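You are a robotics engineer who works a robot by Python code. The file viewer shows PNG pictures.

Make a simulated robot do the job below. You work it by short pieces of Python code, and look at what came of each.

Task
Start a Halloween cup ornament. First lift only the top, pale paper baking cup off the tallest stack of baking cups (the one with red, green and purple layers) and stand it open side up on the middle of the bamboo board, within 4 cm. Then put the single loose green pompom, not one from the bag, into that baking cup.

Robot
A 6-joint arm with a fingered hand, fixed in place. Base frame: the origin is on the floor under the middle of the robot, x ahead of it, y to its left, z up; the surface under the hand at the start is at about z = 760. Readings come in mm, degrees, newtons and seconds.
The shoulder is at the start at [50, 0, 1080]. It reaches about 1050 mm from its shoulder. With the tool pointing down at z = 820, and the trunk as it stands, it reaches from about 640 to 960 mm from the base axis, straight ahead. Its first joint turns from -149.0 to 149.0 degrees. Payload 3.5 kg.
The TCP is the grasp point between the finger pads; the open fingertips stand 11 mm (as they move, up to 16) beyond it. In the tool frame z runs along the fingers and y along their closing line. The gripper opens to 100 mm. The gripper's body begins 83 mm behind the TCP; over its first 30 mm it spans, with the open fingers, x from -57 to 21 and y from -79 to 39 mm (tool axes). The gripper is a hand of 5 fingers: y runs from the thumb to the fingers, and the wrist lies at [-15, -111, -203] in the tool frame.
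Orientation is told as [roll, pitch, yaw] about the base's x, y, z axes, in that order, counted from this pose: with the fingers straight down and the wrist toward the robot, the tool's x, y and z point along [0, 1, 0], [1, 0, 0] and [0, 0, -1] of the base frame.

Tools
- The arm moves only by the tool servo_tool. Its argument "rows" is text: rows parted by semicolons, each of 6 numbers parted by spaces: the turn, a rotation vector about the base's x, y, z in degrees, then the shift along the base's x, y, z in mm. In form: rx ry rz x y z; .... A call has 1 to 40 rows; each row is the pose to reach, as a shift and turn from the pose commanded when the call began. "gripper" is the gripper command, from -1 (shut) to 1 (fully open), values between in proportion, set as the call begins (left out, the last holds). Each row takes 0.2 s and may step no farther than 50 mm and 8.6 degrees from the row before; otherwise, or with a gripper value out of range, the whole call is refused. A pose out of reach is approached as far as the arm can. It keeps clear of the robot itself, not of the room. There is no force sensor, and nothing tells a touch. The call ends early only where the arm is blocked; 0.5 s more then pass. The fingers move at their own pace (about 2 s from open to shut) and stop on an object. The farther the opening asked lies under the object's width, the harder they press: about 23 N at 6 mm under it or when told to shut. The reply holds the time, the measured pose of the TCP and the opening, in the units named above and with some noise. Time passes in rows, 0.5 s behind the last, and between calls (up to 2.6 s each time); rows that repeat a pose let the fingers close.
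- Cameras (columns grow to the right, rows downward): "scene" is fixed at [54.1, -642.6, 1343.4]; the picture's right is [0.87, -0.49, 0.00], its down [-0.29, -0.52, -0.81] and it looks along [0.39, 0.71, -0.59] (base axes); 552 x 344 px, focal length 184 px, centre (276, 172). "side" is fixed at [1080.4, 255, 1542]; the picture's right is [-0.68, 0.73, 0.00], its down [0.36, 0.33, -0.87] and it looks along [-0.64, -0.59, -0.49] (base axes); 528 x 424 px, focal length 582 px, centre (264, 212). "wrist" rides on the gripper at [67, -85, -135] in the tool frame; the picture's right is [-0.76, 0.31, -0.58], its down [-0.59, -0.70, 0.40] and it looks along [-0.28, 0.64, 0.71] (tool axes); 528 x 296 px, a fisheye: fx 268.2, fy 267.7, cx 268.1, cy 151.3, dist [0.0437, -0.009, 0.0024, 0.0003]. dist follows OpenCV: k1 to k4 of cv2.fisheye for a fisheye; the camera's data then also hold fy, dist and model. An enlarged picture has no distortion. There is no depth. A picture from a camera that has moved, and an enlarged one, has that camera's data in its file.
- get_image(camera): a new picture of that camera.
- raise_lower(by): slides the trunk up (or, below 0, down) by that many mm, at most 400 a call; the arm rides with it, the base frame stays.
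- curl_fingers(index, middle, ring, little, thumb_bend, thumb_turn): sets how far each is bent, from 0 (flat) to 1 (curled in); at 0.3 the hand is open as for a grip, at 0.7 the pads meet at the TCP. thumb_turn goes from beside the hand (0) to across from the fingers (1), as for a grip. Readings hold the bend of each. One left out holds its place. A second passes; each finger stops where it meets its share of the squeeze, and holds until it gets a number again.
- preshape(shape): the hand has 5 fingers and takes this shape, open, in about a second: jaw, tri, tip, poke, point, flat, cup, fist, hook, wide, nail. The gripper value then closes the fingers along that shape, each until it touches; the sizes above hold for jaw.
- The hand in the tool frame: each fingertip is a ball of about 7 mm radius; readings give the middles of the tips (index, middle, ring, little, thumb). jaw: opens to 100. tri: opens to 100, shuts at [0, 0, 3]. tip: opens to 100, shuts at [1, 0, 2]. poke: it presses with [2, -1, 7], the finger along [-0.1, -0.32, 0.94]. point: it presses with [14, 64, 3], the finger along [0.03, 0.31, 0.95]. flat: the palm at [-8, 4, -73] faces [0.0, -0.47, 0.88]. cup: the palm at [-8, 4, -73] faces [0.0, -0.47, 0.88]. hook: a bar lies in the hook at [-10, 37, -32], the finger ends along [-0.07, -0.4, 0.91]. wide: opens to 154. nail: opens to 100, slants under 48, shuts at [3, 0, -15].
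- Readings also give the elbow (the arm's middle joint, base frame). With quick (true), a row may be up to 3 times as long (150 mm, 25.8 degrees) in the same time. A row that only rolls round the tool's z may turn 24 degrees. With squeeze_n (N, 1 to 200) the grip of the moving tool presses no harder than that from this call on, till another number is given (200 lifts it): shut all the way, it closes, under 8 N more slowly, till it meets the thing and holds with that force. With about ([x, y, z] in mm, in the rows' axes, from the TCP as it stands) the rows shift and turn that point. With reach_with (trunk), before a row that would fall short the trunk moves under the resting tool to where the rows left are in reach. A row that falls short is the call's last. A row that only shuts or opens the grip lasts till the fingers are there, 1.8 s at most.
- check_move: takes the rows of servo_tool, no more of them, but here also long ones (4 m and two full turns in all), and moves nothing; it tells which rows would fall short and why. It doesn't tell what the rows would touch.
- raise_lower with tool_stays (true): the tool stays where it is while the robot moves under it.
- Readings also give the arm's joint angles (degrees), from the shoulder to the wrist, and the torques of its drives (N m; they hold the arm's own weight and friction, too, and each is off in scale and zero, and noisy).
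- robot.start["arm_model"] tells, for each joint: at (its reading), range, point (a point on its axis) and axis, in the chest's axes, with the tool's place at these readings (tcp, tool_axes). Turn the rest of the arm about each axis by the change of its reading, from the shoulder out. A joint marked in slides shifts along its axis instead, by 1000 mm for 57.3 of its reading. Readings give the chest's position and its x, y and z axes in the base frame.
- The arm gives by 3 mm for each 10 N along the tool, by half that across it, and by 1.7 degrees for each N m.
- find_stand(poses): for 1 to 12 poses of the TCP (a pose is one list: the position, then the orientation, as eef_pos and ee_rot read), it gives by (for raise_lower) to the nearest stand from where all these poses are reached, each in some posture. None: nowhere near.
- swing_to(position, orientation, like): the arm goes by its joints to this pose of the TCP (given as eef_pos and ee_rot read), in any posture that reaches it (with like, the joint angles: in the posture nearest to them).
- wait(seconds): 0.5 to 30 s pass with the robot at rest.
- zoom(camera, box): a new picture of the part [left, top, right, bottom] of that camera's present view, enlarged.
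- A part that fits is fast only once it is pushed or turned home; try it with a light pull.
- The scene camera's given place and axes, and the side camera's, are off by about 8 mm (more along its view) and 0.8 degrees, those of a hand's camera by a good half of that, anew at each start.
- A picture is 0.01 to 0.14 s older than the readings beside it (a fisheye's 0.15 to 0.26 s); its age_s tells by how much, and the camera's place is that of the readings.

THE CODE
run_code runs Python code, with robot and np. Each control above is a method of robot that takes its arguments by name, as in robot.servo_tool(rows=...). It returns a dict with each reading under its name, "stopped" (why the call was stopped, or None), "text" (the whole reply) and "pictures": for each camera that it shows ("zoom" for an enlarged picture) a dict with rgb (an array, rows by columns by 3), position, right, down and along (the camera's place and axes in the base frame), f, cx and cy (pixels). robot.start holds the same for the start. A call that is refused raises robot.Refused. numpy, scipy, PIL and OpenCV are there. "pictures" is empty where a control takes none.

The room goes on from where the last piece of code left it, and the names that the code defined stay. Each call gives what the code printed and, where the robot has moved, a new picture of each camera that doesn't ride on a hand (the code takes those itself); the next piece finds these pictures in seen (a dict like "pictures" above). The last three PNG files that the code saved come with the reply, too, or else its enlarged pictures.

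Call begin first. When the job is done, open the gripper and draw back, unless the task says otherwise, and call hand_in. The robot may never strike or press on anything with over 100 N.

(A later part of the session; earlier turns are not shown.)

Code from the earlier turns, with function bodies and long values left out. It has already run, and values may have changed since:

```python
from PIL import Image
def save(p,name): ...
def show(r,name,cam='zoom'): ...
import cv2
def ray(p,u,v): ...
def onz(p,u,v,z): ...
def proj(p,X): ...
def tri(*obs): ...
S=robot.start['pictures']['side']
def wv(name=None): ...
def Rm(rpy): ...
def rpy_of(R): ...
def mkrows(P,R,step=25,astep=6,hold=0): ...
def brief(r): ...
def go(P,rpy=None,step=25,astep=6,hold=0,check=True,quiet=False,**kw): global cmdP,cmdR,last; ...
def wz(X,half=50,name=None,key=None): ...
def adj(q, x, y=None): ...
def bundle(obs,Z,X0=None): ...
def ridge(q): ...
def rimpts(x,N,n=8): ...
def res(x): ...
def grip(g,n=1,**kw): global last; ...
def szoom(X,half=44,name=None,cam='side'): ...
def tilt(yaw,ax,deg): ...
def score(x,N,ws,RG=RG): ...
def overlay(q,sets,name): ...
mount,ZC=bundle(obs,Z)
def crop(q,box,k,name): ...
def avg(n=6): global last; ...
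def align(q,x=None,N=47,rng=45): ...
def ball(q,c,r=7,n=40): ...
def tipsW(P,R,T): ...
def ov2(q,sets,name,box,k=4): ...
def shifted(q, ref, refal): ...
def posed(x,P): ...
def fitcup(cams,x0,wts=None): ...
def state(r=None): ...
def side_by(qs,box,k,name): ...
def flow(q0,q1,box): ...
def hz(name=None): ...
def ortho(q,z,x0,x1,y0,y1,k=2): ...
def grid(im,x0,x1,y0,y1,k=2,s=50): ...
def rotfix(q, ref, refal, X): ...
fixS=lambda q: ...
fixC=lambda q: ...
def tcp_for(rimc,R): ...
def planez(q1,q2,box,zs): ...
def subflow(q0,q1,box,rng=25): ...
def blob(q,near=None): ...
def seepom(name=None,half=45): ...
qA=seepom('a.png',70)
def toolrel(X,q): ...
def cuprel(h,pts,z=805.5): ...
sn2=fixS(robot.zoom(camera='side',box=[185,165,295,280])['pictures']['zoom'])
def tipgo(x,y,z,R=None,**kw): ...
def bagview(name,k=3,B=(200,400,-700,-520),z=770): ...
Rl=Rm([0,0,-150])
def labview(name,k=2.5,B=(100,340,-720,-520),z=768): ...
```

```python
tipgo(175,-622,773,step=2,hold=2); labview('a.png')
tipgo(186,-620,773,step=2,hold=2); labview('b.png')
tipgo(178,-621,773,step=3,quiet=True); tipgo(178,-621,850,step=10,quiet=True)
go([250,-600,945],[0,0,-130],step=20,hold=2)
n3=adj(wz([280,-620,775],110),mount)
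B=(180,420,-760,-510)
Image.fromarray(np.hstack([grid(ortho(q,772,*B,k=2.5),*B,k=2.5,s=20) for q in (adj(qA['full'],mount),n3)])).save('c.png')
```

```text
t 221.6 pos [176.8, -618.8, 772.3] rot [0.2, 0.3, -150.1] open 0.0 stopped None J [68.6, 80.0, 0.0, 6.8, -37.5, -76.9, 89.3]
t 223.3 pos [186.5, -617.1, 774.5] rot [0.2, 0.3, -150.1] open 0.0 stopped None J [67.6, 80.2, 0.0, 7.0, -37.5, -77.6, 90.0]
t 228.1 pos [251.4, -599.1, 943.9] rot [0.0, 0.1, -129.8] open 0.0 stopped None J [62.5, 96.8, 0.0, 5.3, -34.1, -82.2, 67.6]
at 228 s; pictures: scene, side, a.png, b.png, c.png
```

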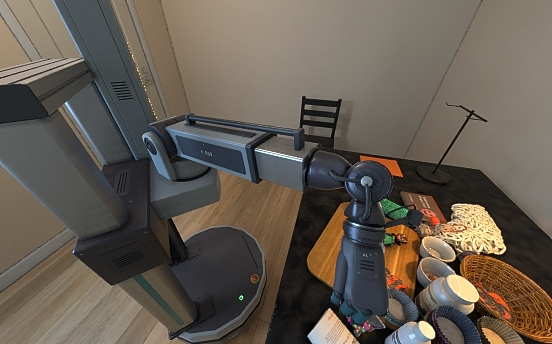

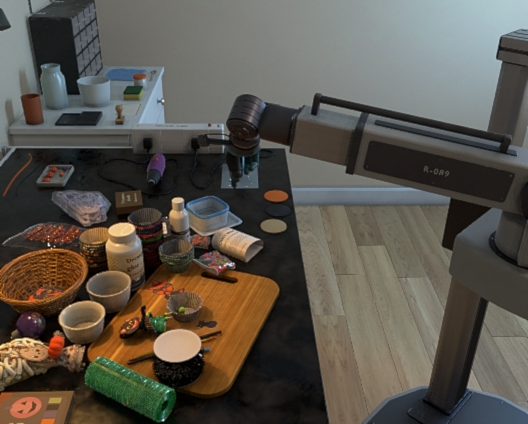

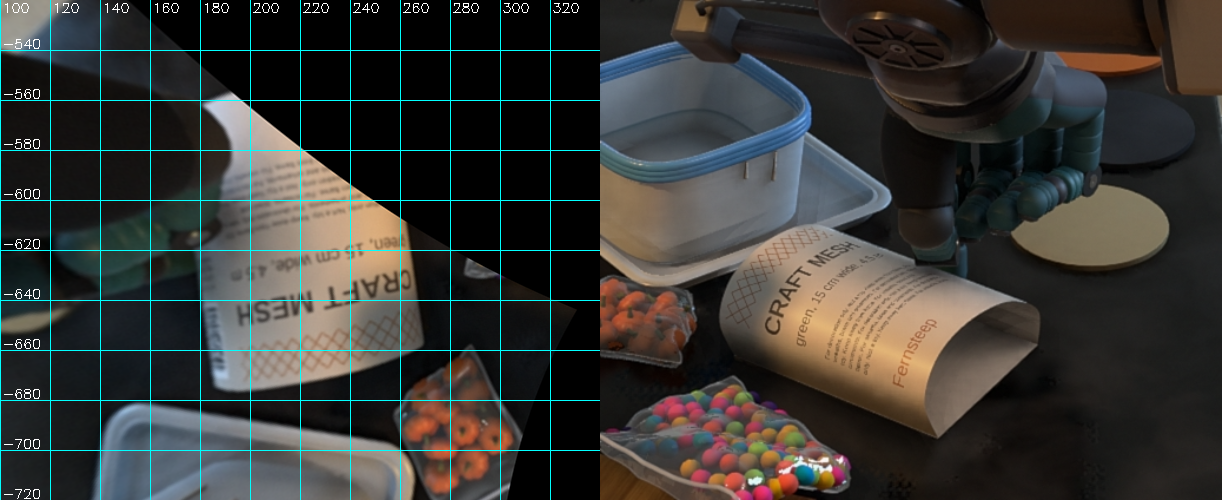

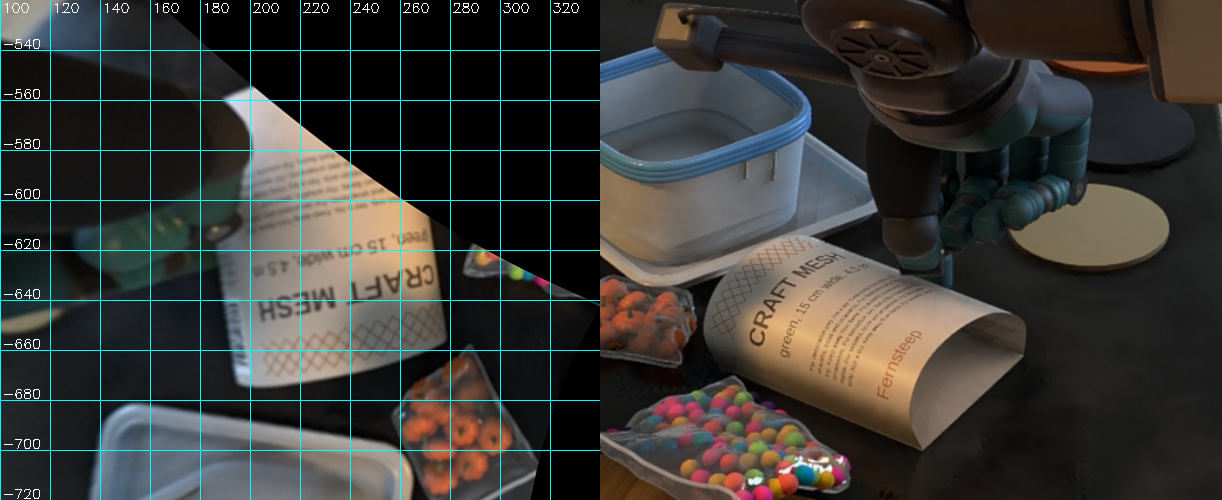

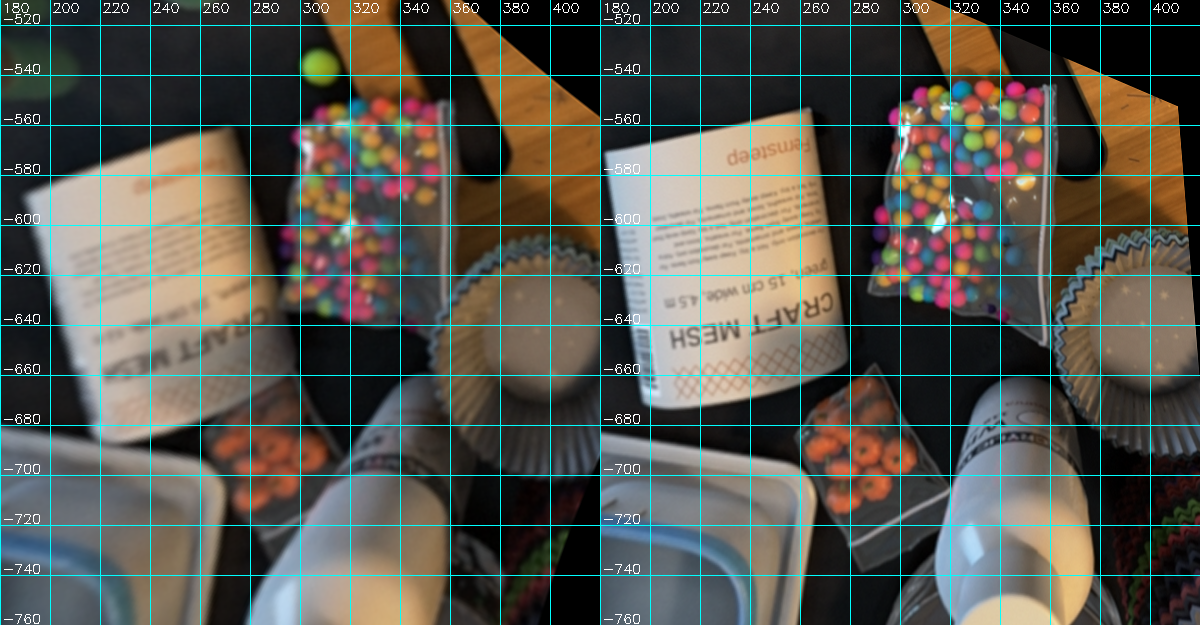

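```python
go([380,-620,1060],[0,0,-90],step=25,quiet=True)
last=robot.preshape(shape='jaw'); grip(1,4,squeeze_n=200)
last=robot.wait(seconds=3)
S2=robot.get_image(camera='side')['pictures']['side']
d=np.abs(cv2.GaussianBlur(S2['rgb'],(3,3),0).astype(int)-cv2.GaussianBlur(S['rgb'],(3,3),0).astype(int)).max(2)
im=np.hstack([S['rgb'][140:,:330],S2['rgb'][140:,:330],np.repeat(np.clip(d*3,0,255).astype(np.uint8)[140:,:330,None],3,2)])
Image.fromarray(im).resize((im.shape[1]*3//2,im.shape[0]*3//2),Image.LANCZOS).save('a.png')
sf=robot.zoom(camera='side',box=[100,190,260,330])['pictures']['zoom']; save(sf,'b.png')
cf=fixC(robot.zoom(camera='scene',box=[270,195,460,335])['pictures']['zoom']); sf2=fixS(robot.zoom(camera='side',box=[70,230,300,415])['pictures']['zoom'])
B=(250,750,-720,-250)
o=grid(ortho(sf2,774.5,*B),*B); cv2.circle(o,((500-250)*2,(-250+480)*2),80,(255,255,255),1); Image.fromarray(o).save('c.png')
```

```text
g 1 open 98.6 bend [0.3, 0.3, 0.29, 0.3, 0.31, 0.98] tips [[5.0, 55.2, 0.3], [-11.5, 56.8, 4.3], [-27.1, 58.3, -0.4], [-43.0, 52.2, -20.7], [-0.4, -58.3, 3.3]] pos [381.1, -620.0, 1059.5] None
at 235 s; pictures: scene, side, a.png, b.png, c.png
```

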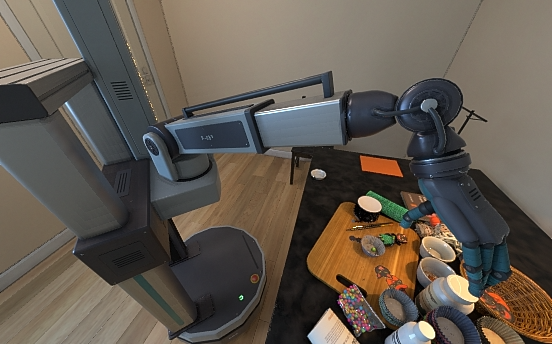

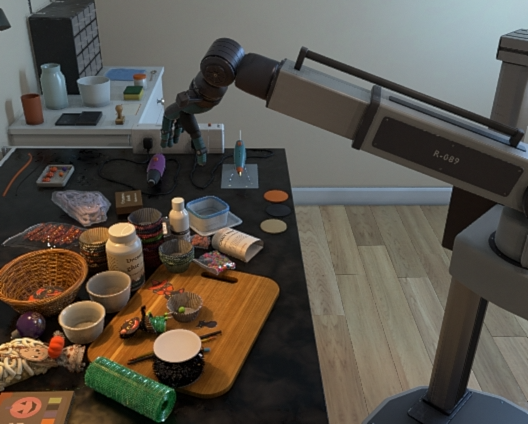

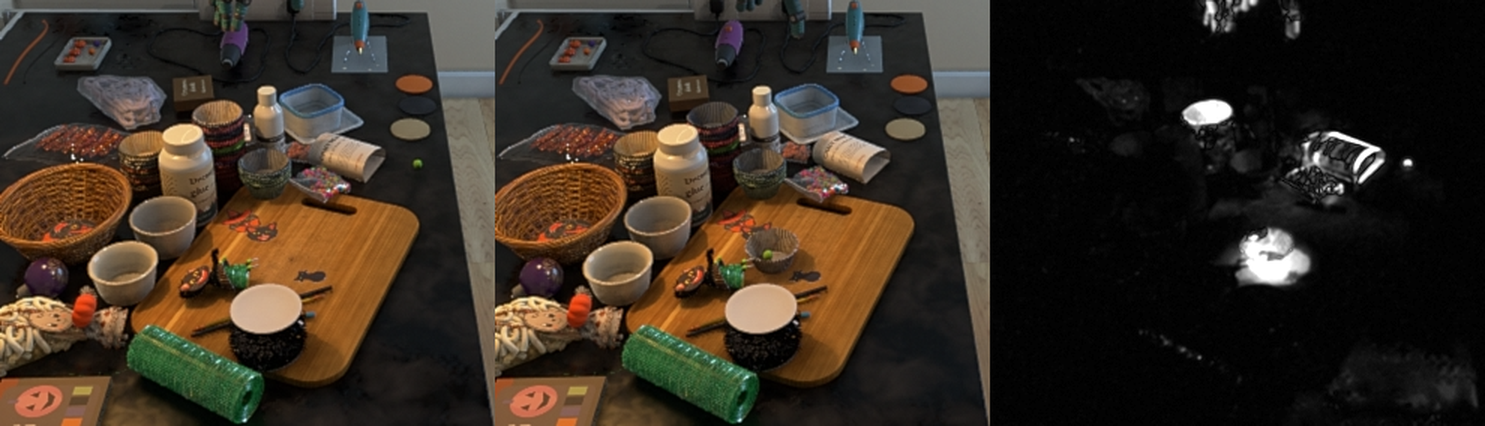

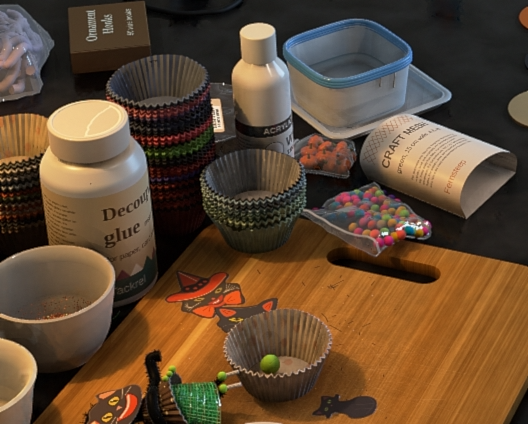

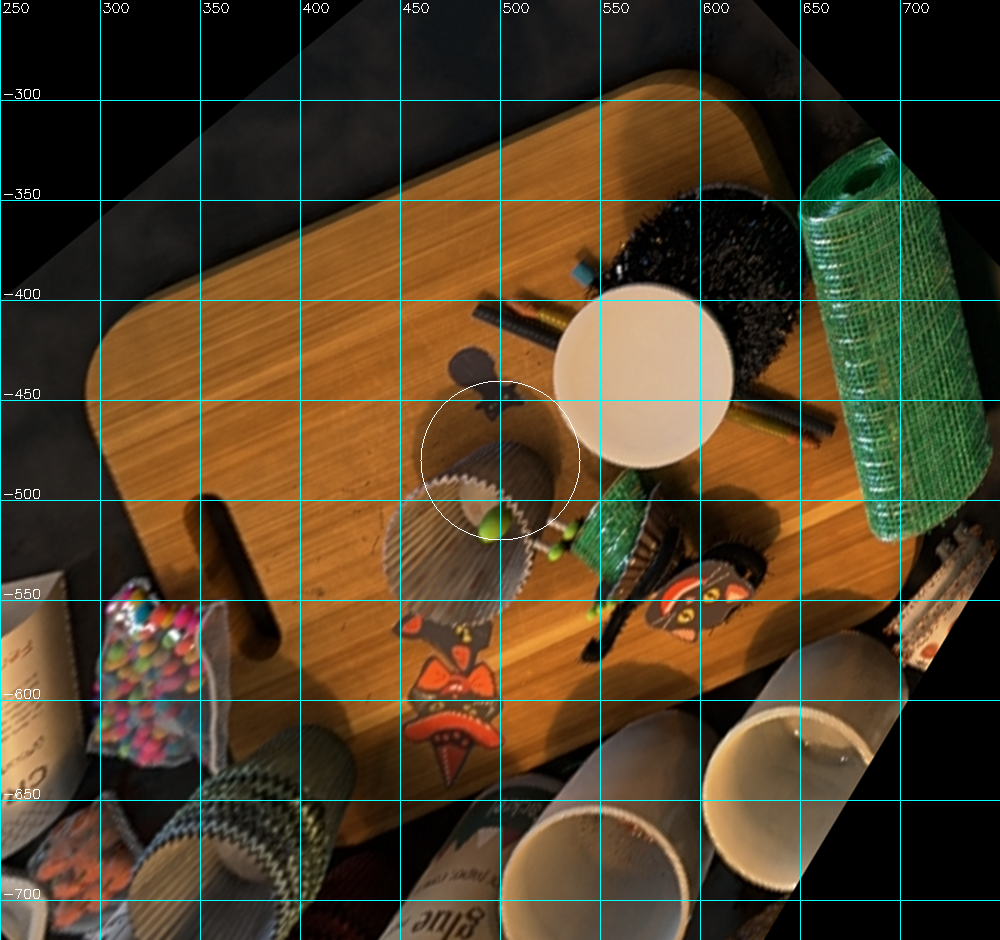

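Request:
hand_in()

```text
Handed in.
```

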